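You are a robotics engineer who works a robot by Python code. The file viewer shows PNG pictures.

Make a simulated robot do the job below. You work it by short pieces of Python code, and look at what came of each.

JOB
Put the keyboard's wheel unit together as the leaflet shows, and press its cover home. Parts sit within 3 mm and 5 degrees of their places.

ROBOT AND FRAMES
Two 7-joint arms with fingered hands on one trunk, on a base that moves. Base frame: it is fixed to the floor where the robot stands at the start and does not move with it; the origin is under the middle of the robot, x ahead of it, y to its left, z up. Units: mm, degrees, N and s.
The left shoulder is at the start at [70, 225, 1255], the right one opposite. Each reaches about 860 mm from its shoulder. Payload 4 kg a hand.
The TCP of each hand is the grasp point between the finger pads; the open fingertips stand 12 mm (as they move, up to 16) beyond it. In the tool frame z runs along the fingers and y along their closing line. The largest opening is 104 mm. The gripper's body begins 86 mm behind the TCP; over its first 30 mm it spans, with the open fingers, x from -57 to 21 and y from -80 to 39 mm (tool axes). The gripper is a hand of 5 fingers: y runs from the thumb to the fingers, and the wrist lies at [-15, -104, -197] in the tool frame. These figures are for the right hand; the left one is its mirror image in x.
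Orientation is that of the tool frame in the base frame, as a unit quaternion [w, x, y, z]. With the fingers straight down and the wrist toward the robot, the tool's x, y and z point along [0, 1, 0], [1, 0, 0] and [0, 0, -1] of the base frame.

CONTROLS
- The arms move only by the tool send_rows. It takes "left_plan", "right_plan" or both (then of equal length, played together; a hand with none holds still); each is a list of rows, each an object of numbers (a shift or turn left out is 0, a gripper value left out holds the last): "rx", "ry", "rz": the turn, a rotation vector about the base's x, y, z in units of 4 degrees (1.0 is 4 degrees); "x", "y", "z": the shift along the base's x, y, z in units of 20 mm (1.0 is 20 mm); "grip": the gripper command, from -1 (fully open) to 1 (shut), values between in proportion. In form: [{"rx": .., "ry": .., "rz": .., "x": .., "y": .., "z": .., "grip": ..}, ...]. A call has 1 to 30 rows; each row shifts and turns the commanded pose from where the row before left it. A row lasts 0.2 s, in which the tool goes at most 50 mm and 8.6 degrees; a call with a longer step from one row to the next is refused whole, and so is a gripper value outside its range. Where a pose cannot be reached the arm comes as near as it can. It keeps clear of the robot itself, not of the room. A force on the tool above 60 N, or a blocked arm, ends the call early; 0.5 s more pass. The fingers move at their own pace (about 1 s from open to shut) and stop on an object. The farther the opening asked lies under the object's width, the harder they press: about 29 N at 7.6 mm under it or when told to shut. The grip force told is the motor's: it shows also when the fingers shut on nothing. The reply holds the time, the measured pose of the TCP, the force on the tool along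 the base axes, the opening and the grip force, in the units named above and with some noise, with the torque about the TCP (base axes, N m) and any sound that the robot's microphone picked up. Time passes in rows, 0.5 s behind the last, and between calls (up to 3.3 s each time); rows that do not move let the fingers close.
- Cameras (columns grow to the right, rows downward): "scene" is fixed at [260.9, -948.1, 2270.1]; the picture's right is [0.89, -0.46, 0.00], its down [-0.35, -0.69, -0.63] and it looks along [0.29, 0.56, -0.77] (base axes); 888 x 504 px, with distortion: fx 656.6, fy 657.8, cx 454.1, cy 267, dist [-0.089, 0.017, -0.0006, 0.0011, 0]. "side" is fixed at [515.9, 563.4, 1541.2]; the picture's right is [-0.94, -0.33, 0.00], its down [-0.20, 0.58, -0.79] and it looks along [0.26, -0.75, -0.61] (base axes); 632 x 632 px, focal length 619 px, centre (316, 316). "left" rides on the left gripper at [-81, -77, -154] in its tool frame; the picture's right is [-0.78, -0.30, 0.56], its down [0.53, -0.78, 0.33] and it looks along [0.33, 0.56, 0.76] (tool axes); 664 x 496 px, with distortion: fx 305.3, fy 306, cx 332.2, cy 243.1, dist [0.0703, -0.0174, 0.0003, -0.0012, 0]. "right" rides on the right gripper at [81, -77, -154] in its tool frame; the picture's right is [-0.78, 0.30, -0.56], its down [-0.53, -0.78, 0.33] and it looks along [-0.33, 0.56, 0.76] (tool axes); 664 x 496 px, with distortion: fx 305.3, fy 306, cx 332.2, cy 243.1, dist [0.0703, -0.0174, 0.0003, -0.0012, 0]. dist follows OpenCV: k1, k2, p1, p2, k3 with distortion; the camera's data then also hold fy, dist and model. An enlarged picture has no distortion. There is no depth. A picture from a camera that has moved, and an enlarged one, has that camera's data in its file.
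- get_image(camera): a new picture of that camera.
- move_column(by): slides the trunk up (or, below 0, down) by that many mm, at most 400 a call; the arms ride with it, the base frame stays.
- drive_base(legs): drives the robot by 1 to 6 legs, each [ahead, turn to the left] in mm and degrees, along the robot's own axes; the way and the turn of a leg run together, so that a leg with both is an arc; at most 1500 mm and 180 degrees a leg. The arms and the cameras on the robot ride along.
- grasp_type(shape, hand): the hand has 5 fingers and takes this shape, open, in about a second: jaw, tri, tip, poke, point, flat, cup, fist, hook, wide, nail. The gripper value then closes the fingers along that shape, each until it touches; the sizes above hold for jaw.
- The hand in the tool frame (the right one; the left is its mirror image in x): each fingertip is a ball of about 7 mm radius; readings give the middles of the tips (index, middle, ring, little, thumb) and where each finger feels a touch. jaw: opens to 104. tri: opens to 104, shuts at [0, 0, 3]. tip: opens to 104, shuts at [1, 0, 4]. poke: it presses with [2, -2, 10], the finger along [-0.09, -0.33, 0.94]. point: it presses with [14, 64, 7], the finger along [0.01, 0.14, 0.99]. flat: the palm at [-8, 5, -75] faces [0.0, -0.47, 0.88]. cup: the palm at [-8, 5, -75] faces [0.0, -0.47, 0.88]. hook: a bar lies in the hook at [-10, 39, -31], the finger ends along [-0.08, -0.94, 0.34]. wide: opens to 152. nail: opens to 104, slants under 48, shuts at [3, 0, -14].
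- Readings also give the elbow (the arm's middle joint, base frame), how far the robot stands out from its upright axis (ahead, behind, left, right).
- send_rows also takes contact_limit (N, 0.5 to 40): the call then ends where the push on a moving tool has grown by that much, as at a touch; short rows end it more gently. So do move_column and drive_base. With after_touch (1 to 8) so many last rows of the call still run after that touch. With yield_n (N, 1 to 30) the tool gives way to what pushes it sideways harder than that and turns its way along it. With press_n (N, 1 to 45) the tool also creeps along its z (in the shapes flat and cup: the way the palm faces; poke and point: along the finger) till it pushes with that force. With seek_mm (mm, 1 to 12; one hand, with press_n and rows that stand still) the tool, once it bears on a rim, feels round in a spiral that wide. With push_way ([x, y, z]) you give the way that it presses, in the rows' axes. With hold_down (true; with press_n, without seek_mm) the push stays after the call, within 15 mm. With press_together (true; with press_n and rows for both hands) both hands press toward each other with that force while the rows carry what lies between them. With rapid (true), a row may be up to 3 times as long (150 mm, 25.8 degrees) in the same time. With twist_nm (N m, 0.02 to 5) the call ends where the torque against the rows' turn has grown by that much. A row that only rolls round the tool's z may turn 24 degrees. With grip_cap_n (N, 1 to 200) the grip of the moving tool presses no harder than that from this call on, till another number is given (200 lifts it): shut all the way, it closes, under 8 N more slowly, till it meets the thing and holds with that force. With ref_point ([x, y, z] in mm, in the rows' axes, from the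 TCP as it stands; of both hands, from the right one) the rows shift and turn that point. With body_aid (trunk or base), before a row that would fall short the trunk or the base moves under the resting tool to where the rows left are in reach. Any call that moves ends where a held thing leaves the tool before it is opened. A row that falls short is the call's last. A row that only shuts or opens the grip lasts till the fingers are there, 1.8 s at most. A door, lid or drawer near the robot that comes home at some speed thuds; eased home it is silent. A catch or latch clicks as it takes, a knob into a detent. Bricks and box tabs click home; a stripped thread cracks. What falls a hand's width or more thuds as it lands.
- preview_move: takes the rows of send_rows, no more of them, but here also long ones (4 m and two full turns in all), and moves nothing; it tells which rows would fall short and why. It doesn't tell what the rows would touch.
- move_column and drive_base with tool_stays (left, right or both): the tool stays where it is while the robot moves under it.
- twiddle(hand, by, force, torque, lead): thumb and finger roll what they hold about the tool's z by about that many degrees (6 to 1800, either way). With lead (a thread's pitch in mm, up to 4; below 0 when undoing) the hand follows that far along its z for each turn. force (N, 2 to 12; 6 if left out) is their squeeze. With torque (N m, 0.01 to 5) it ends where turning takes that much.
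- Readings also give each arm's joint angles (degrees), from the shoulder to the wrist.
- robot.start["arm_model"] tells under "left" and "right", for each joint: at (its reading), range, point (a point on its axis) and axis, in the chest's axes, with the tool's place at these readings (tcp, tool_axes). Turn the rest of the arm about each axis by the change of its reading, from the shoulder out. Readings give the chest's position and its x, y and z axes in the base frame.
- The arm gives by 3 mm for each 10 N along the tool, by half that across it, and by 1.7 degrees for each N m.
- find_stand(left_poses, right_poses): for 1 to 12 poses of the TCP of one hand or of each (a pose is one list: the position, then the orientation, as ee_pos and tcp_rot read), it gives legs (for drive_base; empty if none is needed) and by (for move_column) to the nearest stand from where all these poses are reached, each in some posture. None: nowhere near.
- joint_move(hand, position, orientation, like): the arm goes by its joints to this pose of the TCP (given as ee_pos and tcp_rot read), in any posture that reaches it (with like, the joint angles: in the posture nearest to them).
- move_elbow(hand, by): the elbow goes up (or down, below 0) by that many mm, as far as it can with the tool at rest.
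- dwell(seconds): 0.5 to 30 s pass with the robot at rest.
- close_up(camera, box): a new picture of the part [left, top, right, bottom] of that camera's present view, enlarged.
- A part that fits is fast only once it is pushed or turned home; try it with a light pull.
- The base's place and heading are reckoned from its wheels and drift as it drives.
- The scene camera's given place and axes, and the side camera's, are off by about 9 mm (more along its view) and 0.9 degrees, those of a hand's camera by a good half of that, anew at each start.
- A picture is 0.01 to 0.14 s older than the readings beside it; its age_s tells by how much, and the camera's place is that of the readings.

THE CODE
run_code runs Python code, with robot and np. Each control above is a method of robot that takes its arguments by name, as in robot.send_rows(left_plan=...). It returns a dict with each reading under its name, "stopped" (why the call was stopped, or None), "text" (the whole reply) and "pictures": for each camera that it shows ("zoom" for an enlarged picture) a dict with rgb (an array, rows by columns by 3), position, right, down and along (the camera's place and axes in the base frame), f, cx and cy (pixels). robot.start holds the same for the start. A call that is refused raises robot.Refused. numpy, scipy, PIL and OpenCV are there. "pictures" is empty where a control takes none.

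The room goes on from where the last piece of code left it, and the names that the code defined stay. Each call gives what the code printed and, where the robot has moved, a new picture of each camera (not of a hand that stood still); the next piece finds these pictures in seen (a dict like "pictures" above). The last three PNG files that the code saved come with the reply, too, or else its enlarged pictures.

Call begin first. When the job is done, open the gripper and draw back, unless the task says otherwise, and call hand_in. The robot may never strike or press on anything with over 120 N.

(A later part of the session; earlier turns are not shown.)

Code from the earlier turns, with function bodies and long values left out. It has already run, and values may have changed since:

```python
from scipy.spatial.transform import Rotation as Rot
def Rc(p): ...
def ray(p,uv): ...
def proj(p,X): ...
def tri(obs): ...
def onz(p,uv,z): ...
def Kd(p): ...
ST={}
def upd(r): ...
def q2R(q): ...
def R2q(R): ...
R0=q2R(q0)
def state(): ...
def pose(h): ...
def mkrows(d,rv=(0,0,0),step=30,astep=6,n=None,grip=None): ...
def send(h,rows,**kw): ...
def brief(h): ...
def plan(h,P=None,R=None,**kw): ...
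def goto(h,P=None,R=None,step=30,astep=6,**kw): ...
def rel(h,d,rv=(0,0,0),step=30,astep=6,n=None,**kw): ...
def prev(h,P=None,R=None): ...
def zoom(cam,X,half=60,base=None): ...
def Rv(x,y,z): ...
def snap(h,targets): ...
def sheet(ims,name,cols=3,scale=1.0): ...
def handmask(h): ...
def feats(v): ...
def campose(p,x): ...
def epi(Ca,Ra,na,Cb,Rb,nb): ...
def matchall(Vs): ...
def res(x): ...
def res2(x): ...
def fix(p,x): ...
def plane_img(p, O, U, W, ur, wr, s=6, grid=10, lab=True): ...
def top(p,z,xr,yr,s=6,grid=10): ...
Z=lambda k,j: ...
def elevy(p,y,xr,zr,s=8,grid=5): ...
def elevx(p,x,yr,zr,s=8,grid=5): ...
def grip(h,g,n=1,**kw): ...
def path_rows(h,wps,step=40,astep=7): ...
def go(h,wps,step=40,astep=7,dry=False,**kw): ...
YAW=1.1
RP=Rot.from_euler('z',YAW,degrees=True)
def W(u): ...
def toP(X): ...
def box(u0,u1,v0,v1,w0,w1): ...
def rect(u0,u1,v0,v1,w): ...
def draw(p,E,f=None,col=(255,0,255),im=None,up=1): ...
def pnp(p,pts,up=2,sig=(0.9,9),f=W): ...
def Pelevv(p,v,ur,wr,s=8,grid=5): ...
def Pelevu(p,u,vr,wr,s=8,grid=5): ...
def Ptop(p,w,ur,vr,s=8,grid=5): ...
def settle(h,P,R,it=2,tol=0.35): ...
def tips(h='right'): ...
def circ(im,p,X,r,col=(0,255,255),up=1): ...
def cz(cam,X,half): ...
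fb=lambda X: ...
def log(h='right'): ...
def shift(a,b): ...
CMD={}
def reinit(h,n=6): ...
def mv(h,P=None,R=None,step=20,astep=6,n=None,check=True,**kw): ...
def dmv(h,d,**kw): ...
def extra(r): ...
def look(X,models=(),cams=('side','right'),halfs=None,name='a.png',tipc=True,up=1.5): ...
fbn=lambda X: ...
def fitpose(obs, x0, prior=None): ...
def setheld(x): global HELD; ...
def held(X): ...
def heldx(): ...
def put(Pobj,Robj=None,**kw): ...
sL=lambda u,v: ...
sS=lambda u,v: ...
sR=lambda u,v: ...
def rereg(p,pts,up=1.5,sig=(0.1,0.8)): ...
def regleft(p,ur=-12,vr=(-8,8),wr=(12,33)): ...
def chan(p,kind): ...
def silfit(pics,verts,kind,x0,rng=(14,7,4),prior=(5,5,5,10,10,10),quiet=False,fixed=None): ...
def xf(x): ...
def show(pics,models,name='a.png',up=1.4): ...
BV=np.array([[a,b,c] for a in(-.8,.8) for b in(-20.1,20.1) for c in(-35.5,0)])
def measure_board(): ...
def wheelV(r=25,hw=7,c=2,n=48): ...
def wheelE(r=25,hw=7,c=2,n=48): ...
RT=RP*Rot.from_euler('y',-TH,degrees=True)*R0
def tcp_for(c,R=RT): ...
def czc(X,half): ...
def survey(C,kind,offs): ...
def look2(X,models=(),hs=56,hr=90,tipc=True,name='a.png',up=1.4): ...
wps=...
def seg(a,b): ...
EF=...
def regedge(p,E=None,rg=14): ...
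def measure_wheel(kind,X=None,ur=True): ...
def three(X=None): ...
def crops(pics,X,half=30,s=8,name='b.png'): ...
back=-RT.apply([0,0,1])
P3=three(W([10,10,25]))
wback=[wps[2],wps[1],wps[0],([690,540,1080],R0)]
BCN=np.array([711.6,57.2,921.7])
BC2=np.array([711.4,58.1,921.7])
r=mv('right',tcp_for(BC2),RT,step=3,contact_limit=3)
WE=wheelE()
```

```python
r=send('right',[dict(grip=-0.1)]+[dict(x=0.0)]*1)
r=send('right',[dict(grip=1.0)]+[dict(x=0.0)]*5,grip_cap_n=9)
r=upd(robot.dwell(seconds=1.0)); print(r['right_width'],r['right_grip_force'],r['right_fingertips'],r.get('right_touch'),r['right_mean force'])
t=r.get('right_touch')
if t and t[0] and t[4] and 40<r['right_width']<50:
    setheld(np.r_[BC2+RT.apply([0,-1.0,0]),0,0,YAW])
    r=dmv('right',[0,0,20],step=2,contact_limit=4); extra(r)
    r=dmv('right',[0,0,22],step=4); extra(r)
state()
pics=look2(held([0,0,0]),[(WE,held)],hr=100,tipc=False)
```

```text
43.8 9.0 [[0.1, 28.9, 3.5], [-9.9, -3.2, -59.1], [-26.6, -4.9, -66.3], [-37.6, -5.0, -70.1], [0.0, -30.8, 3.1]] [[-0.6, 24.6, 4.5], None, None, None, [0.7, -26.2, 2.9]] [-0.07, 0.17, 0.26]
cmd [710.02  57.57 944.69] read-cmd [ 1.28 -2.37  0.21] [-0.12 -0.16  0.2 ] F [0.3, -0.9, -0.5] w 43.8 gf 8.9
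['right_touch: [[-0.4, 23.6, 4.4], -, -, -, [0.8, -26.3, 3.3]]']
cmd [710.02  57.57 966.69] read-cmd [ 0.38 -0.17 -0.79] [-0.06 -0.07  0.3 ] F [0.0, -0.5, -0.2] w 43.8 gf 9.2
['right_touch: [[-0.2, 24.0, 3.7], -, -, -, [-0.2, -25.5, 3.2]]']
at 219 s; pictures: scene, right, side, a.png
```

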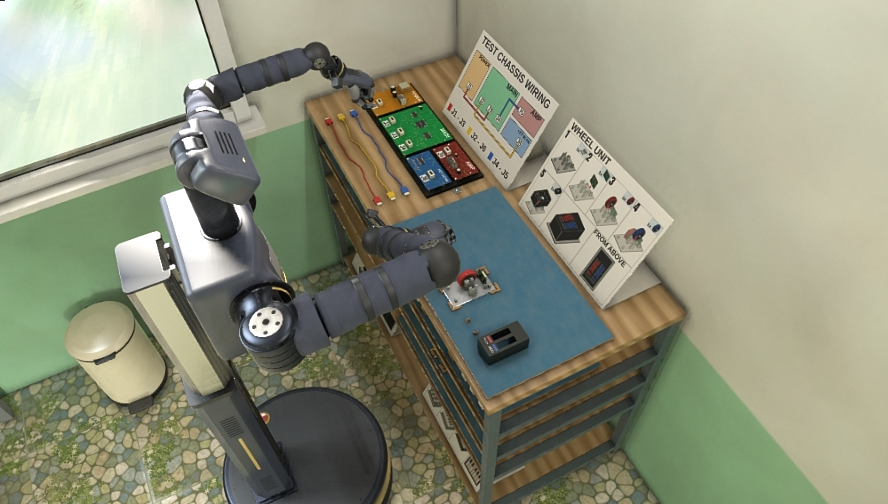

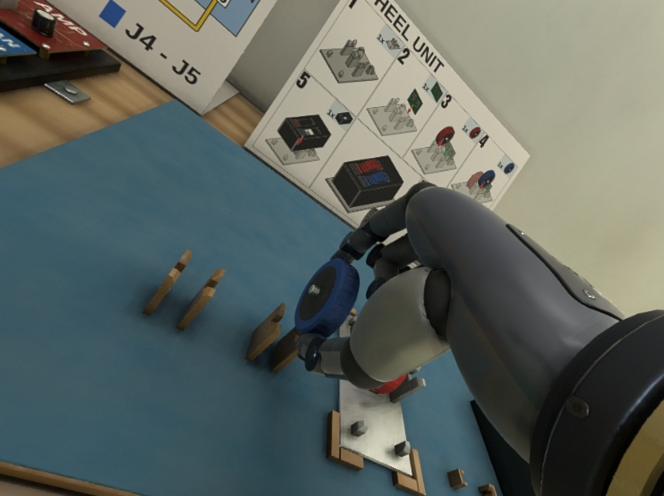

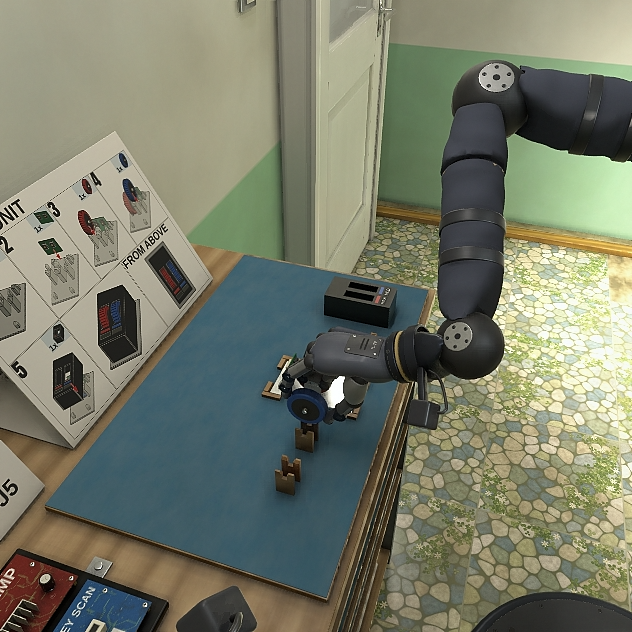

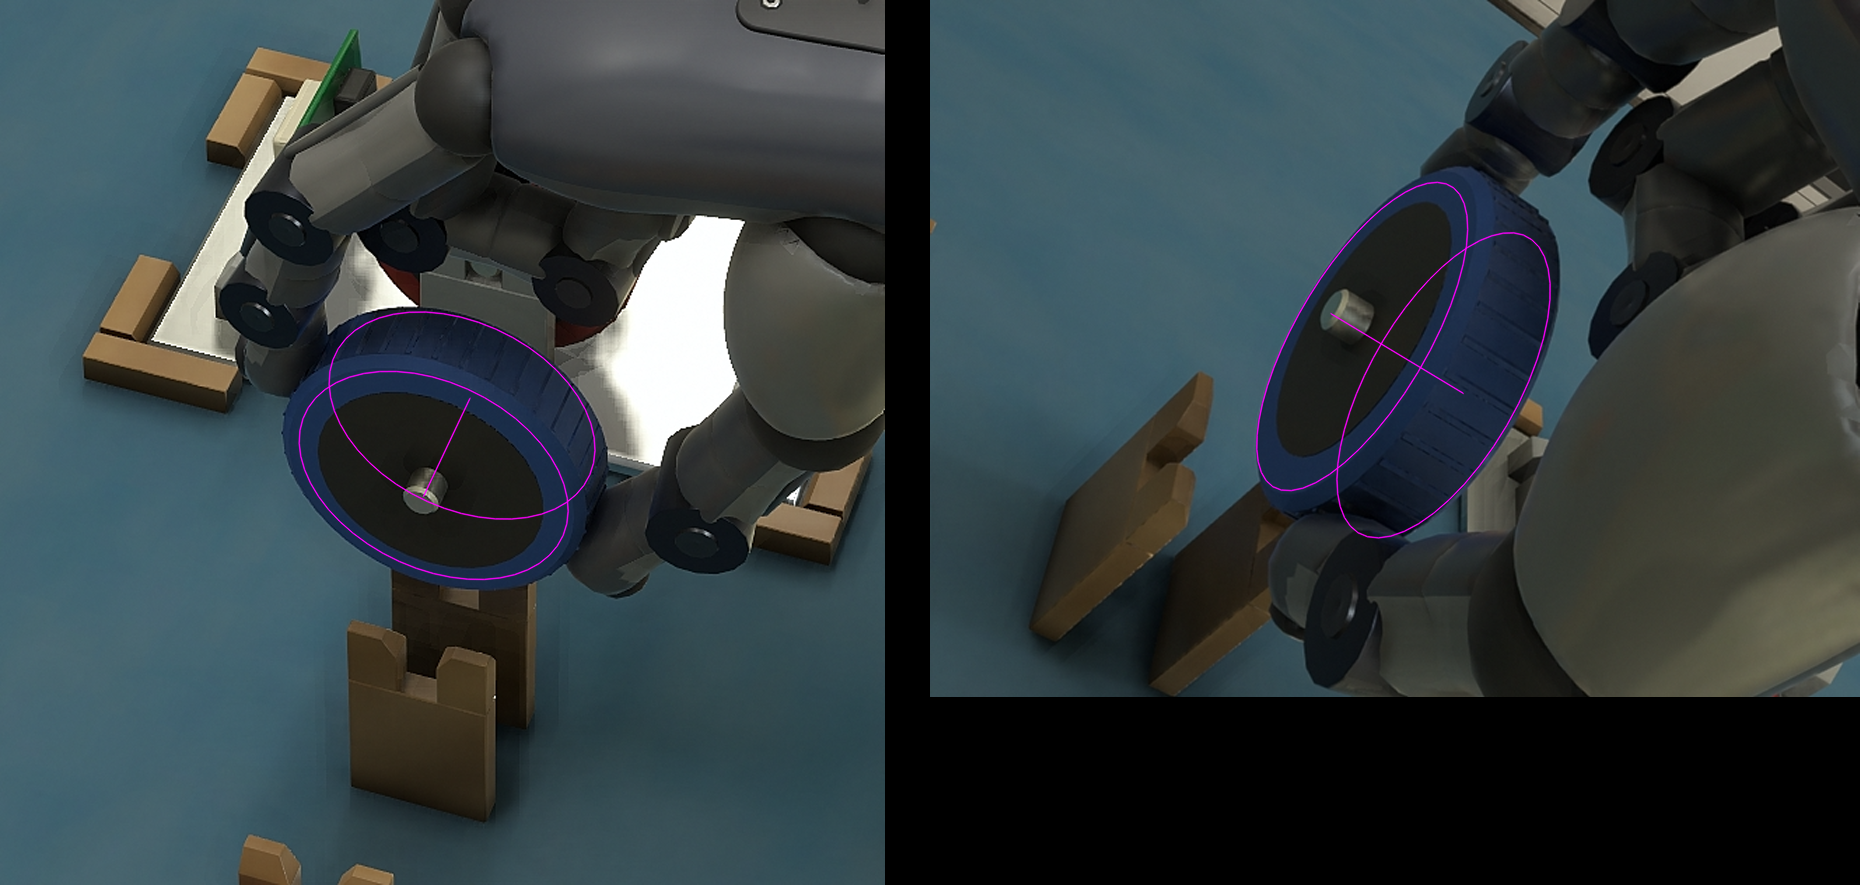

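```python
dmv('right',[0,0,38],step=10)
RB=RP*Rot.from_euler('y',-3,degrees=True)
put(W([0.3,-13.1,107]),RB,step=20)
put(W([0.3,-13.1,70]),RB,step=6,contact_limit=3)
setheld(np.r_[held([0,0,0]),0,0,YAW])
r=go('left',wps,step=30); brief('left')
state()
P3=three(); show(P3,[(EF,W),(WE,held)]); cp=crops(P3,held([0,12,0]),half=60,s=4)
```

```text
cmd [ 710.02   57.57 1004.69] read-cmd [ 0.48 -1.77  0.91] [-0.06 -0.07  0.3 ] F [0.0, 0.3, -0.4] w 43.7 gf 9.2
cmd [ 732.89  -60.2  1004.38] read-cmd [ 0.41 -2.7  -0.68] [0.14 0.34 0.35] F [-0.4, -0.3, 1.0] w 43.6 gf 8.8
cmd [732.89 -60.2  967.38] read-cmd [ 0.01 -0.4  -0.28] [0.14 0.34 0.35] F [-0.3, 0.3, -0.1] w 43.6 gf 8.7
left pos [625.  150.5 967.2] rot-R0 [ -6.19 -47.86 -13.64] F [-0.2, 0.4, -0.2] T [0.03, -0.04, -0.01] w 96.1 gf 0.1
reg px [ 0.03 -0.25 -0.5 ] mm [-0.08  0.05 -0.1 ]
reg px [ 0.03  0.25 -8.  ] mm [-0.22  1.06 -1.37]
reg px [ 0.03  3.75 -8.  ] mm [-0.87 -0.3  -1.58]
at 228 s; pictures: scene, right, left, side, a.png, b.png
```

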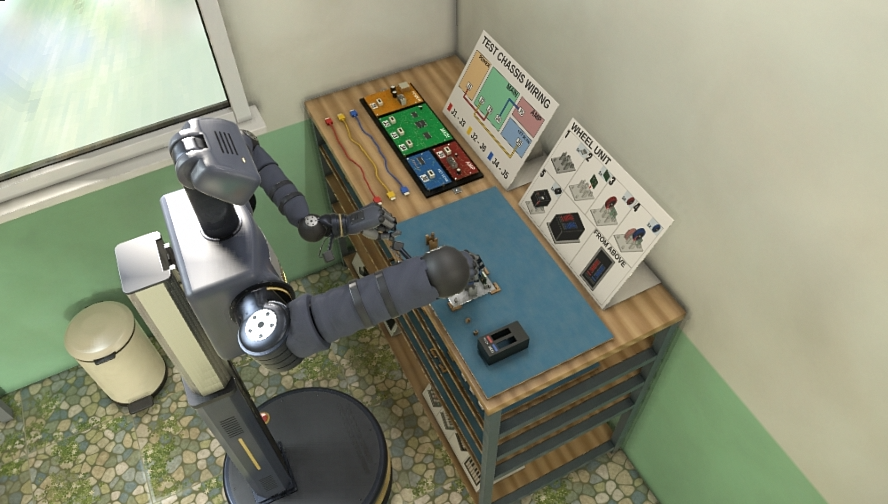

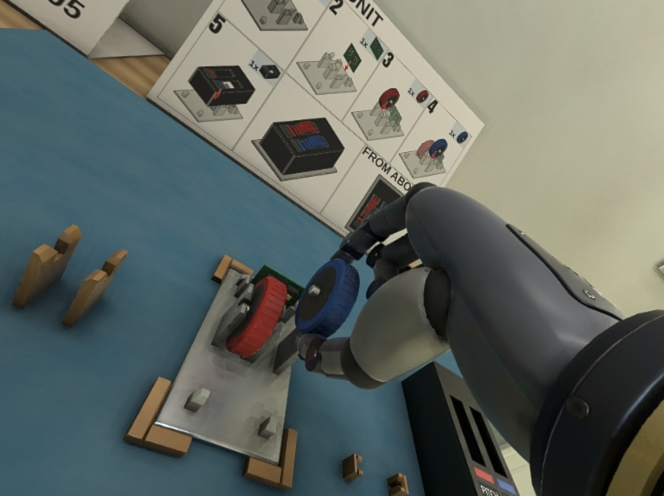

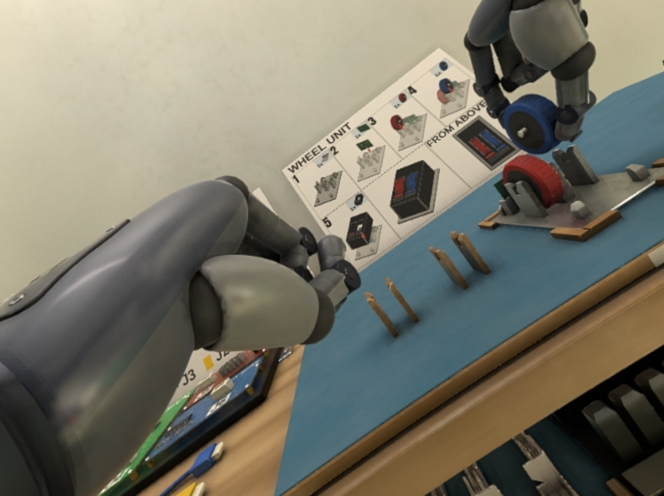

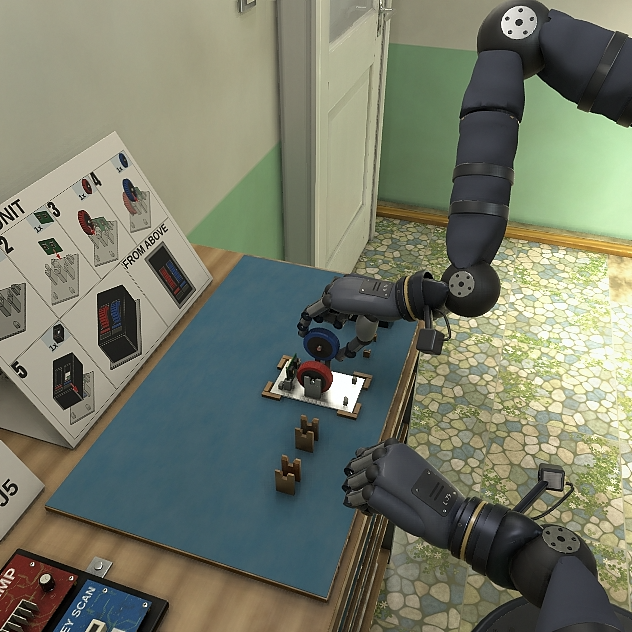

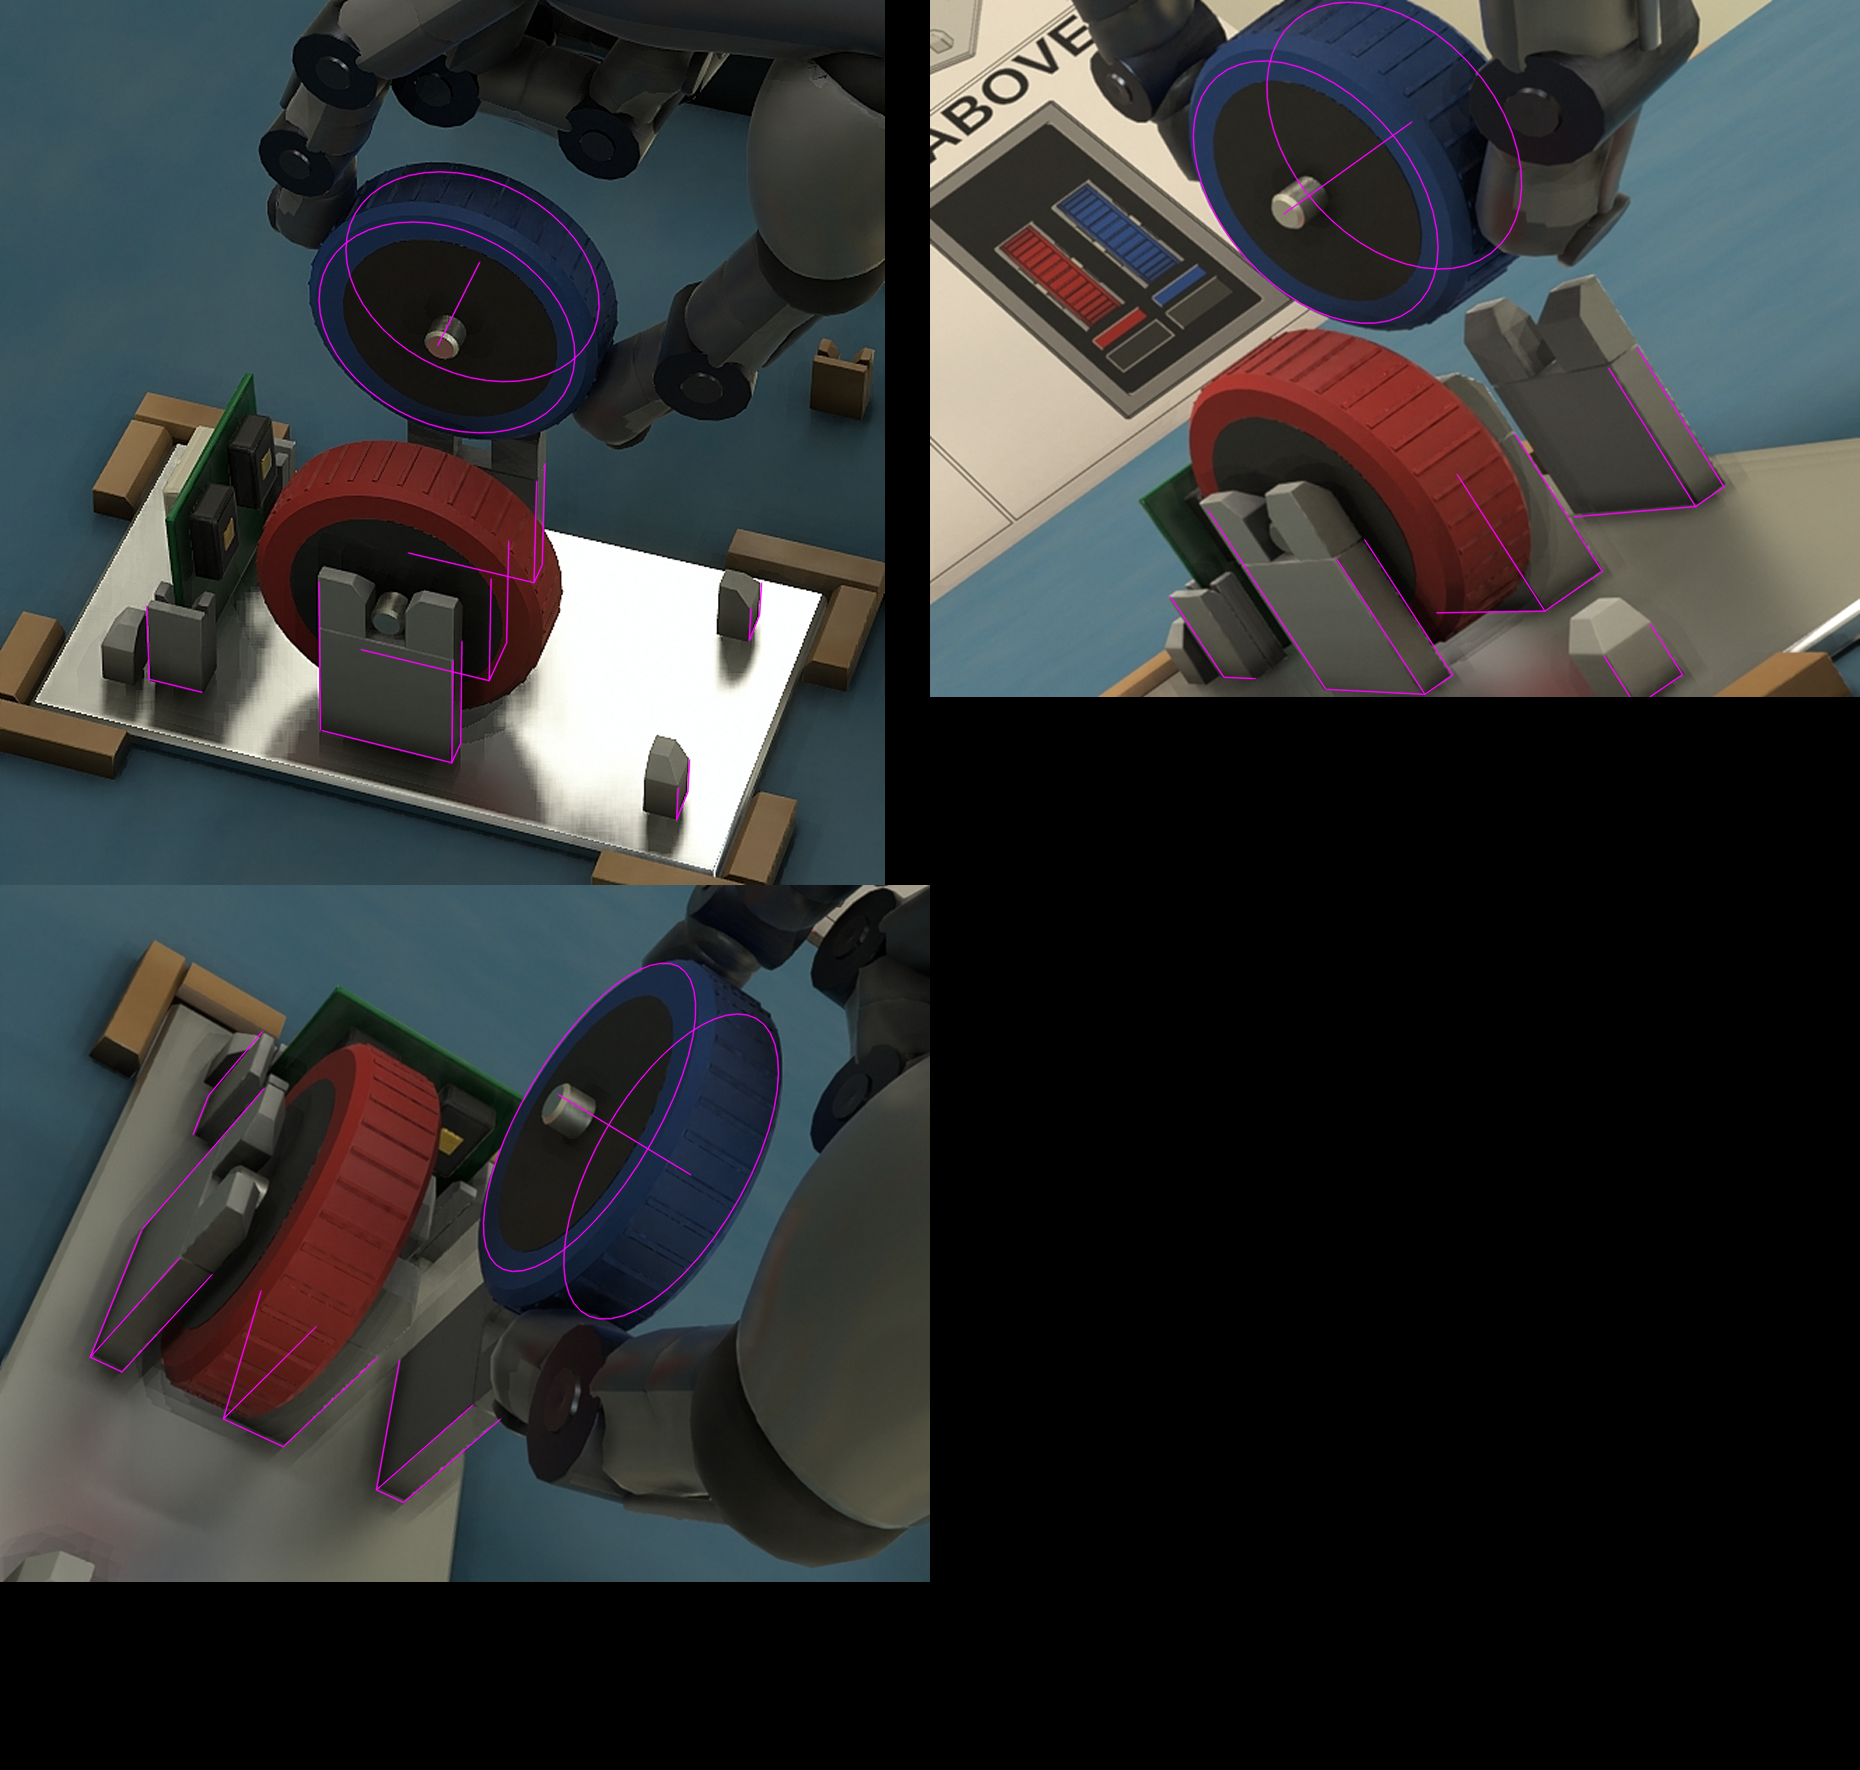

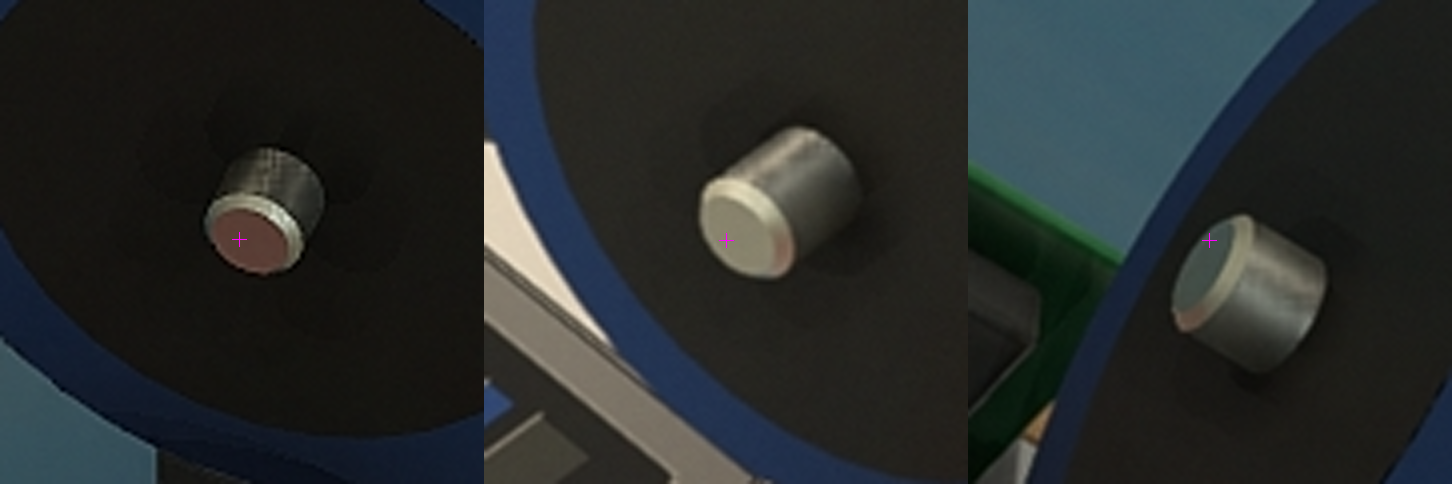

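```python
A,e=tri([cp(0,252,241),cp(1,738,236),cp(2,1202,268)]); a=toP(A); print(a,e)
setheld(np.r_[W(a-[0,11.9,0]),0,0,YAW])
put(W([0.3,-13.1,64]),step=3)
r=put(W([0.3,-13.1,43]),step=1.5,contact_limit=2.5); extra(r)
P3=three(); show(P3,[(WE,held)]); cp=crops(P3,held([0,11.9,0]),half=60,s=4)
```

```text
[-0.59 -1.29 69.72] [0.3, 0.3, 0.5]
cmd [733.79 -60.1  961.66] read-cmd [-0.59 -0.4  -1.56] [0.14 0.34 0.35] F [0.0, 0.2, -0.1] w 43.6 gf 9.2
cmd [733.79 -60.1  940.66] read-cmd [-0.09 -0.8   0.64] [0.14 0.34 0.35] F [-0.4, -0.6, -0.1] w 43.6 gf 9.1
['right_touch: [[-0.3, 24.3, 3.8], -, -, -, [0.7, -26.3, 3.5]]']
reg px [ 0.03 -0.25 -0.25] mm [-0.07  0.02 -0.05]
reg px [ 0.03 -0.75 -8.75] mm [-0.23  0.97 -1.61]
reg px [ 0.03  3.   -8.  ] mm [-0.83 -0.4  -1.4 ]
at 232 s; pictures: scene, right, side, a.png, b.png
```

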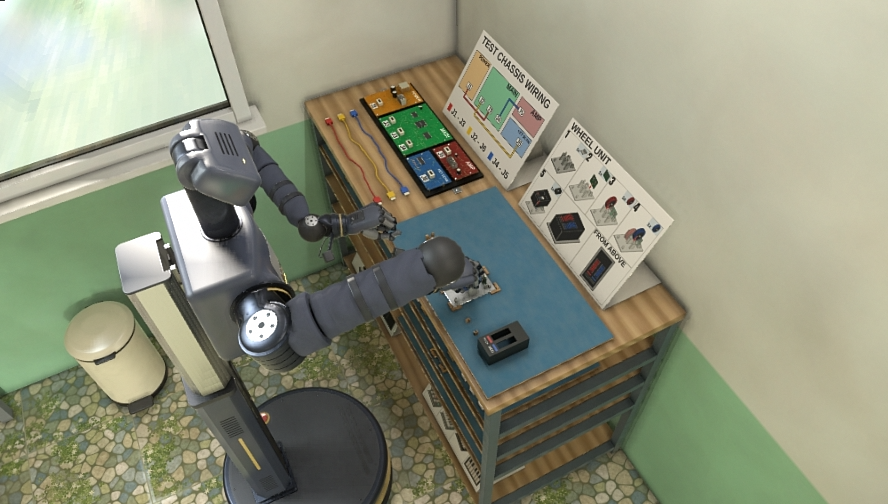

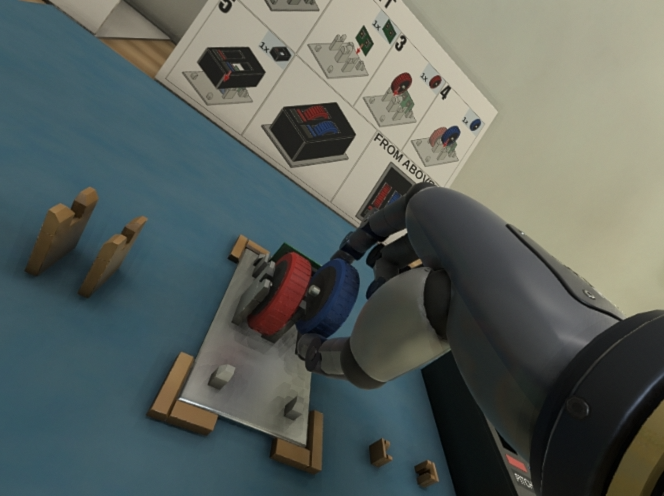

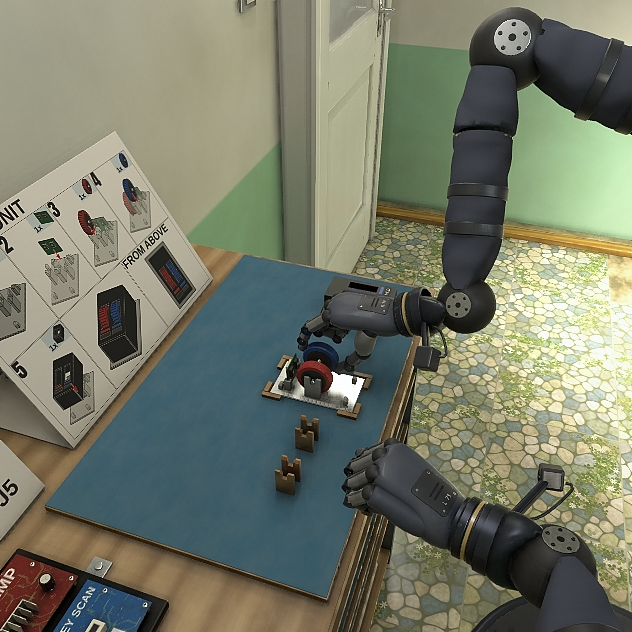

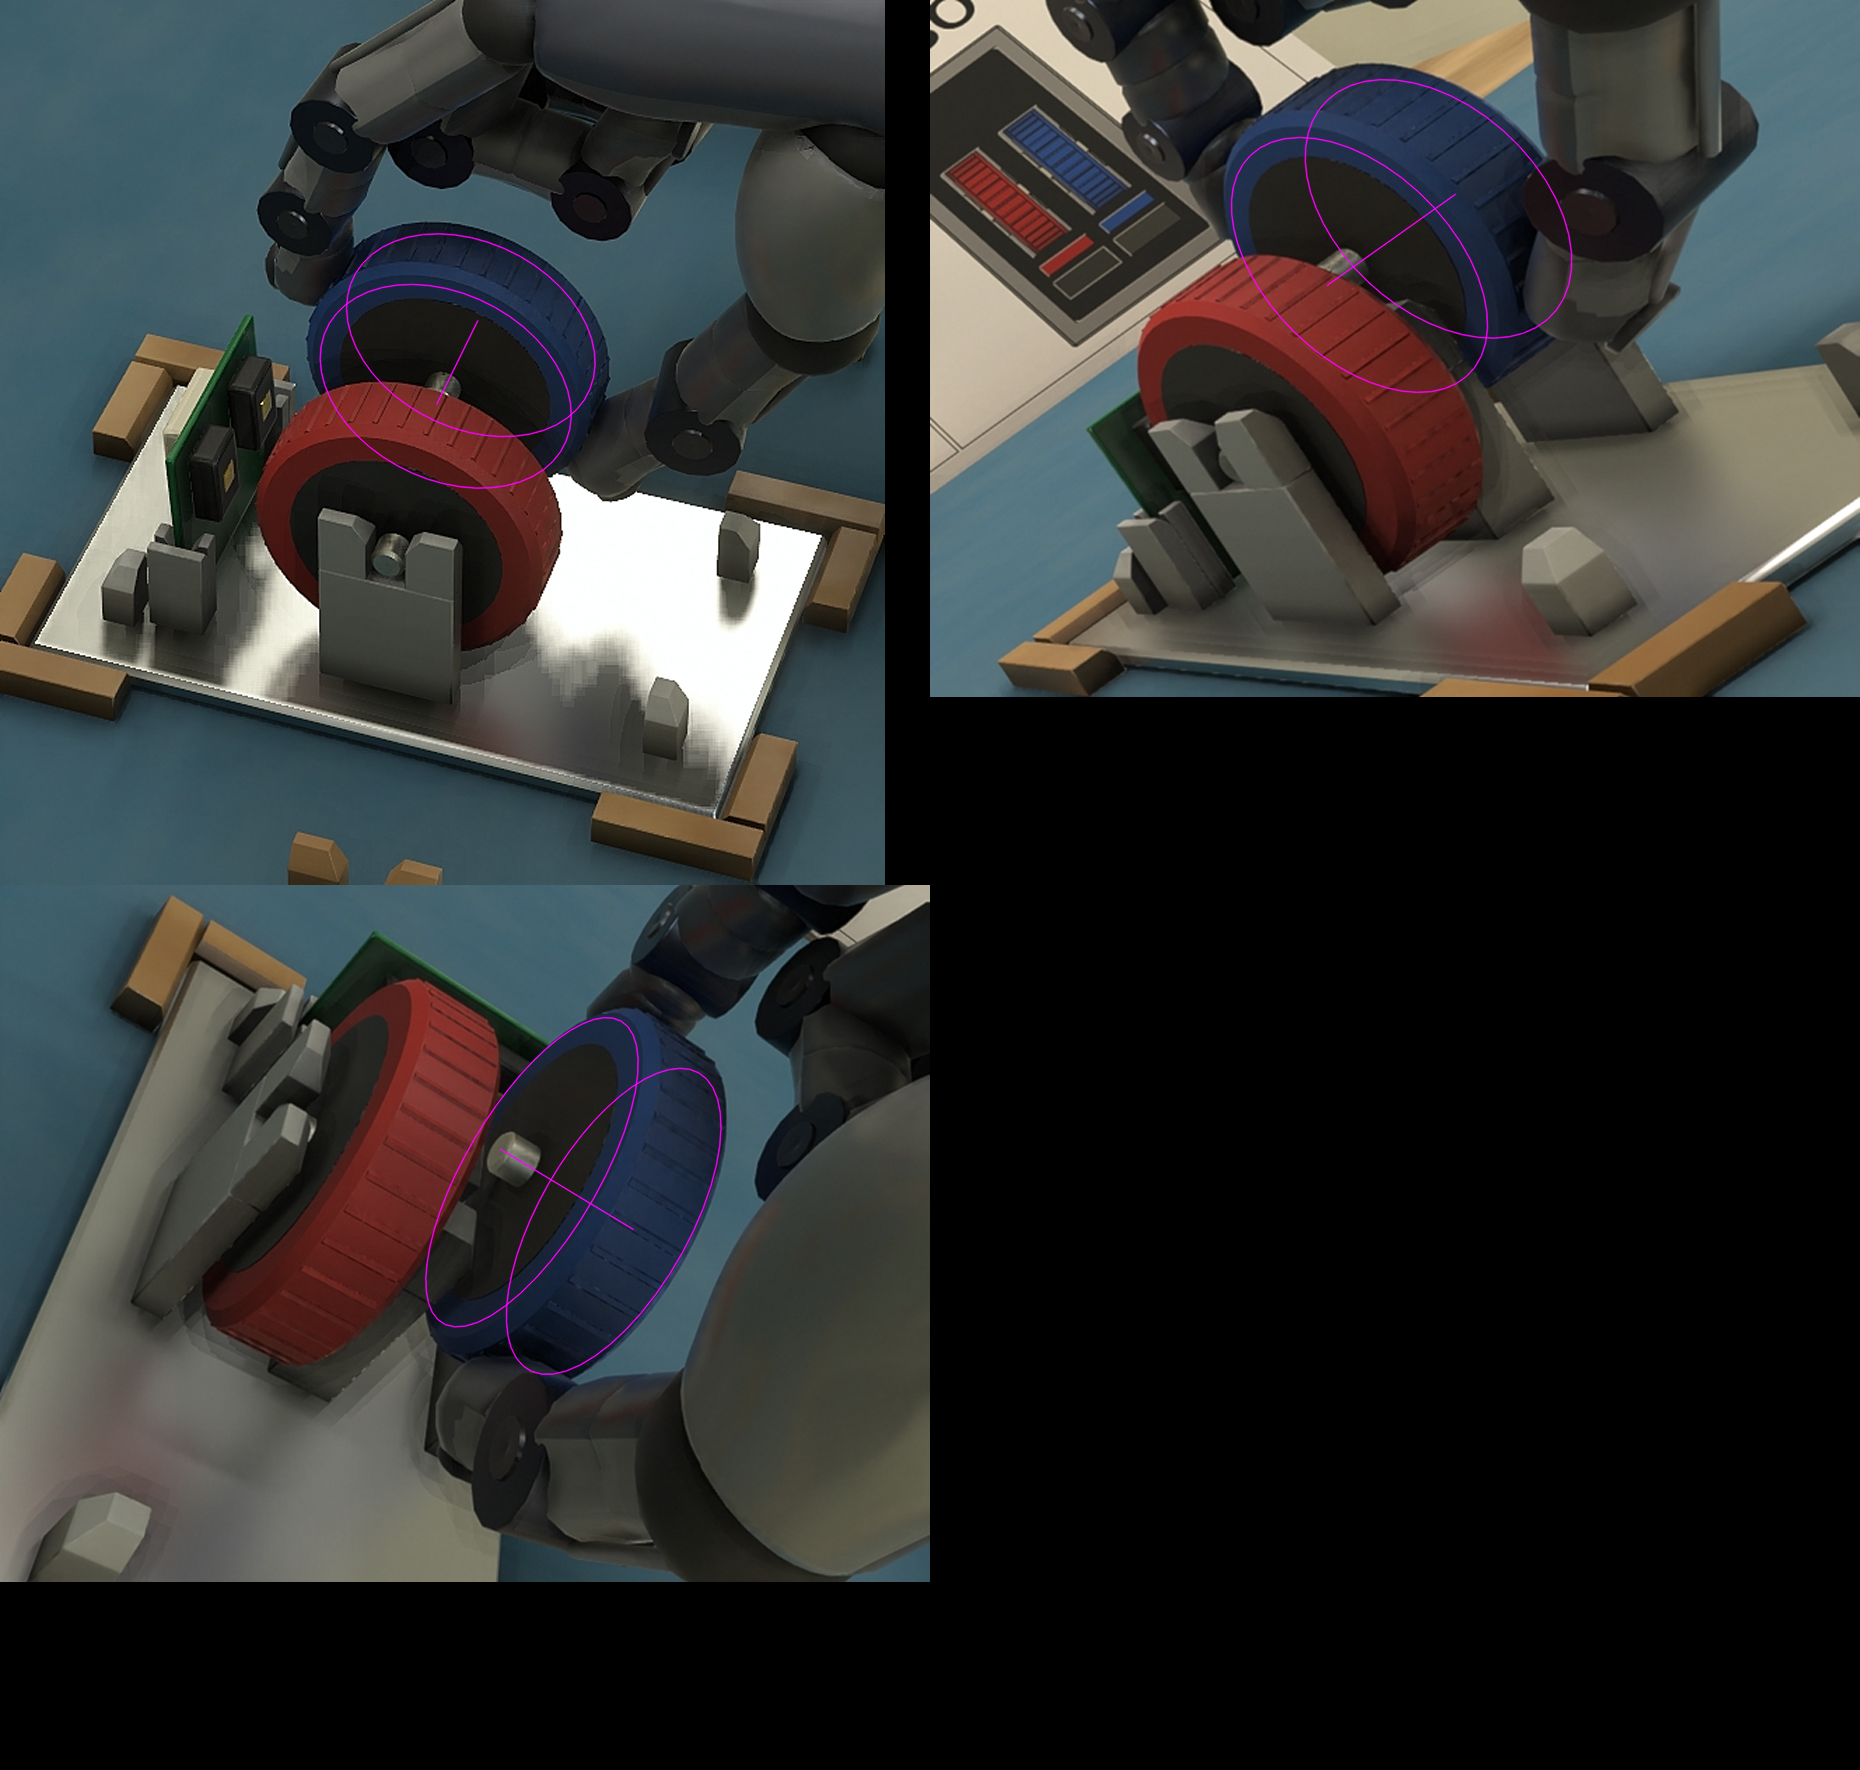

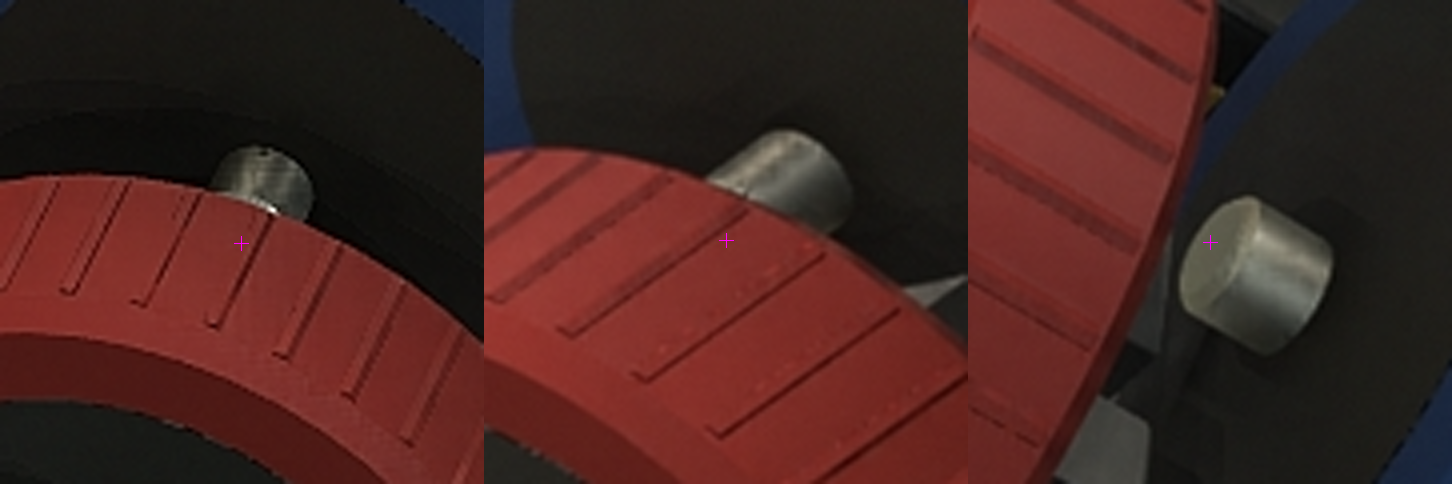

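```python
CM0=[CMD['right'][0].copy(),CMD['right'][1]]
r=put(W([0.3,-13.1,27.6]),step=1,contact_limit=2.5); extra(r)
r=state(); print(r['right_mean force'],r['right_touch'], 'wheel centre',toP(held([0,0,0])))
P3=three(W([0,0,25])); show(P3,[(WE,xf(np.r_[W([0.3,-13.1,28.3]),0,0,YAW]))])
```

```text
cmd [733.79 -60.1  925.26] read-cmd [-0.89 -0.1   5.84] [-0.36  0.59 -0.02] F [-0.4, -0.6, -0.2] w 43.6 gf 8.9
['right_touch: [[-0.3, 24.4, 4.1], -, -, -, [0.2, -25.9, 3.1]]']
[-0.17, -0.1, -0.42] [[-0.5, 23.5, 3.6], None, None, None, [-0.4, -25.6, 2.3]] wheel centre [  0.3 -13.1  27.6]
reg px [ 0.03 -0.75 -0.5 ] mm [-0.2   0.01 -0.1 ]
reg px [ 0.03 -0.75 -8.  ] mm [-0.21  0.88 -1.48]
reg px [ 0.03 -3.    4.  ] mm [ 0.4  -0.03  0.86]
at 236 s; pictures: scene, right, side, a.png
```

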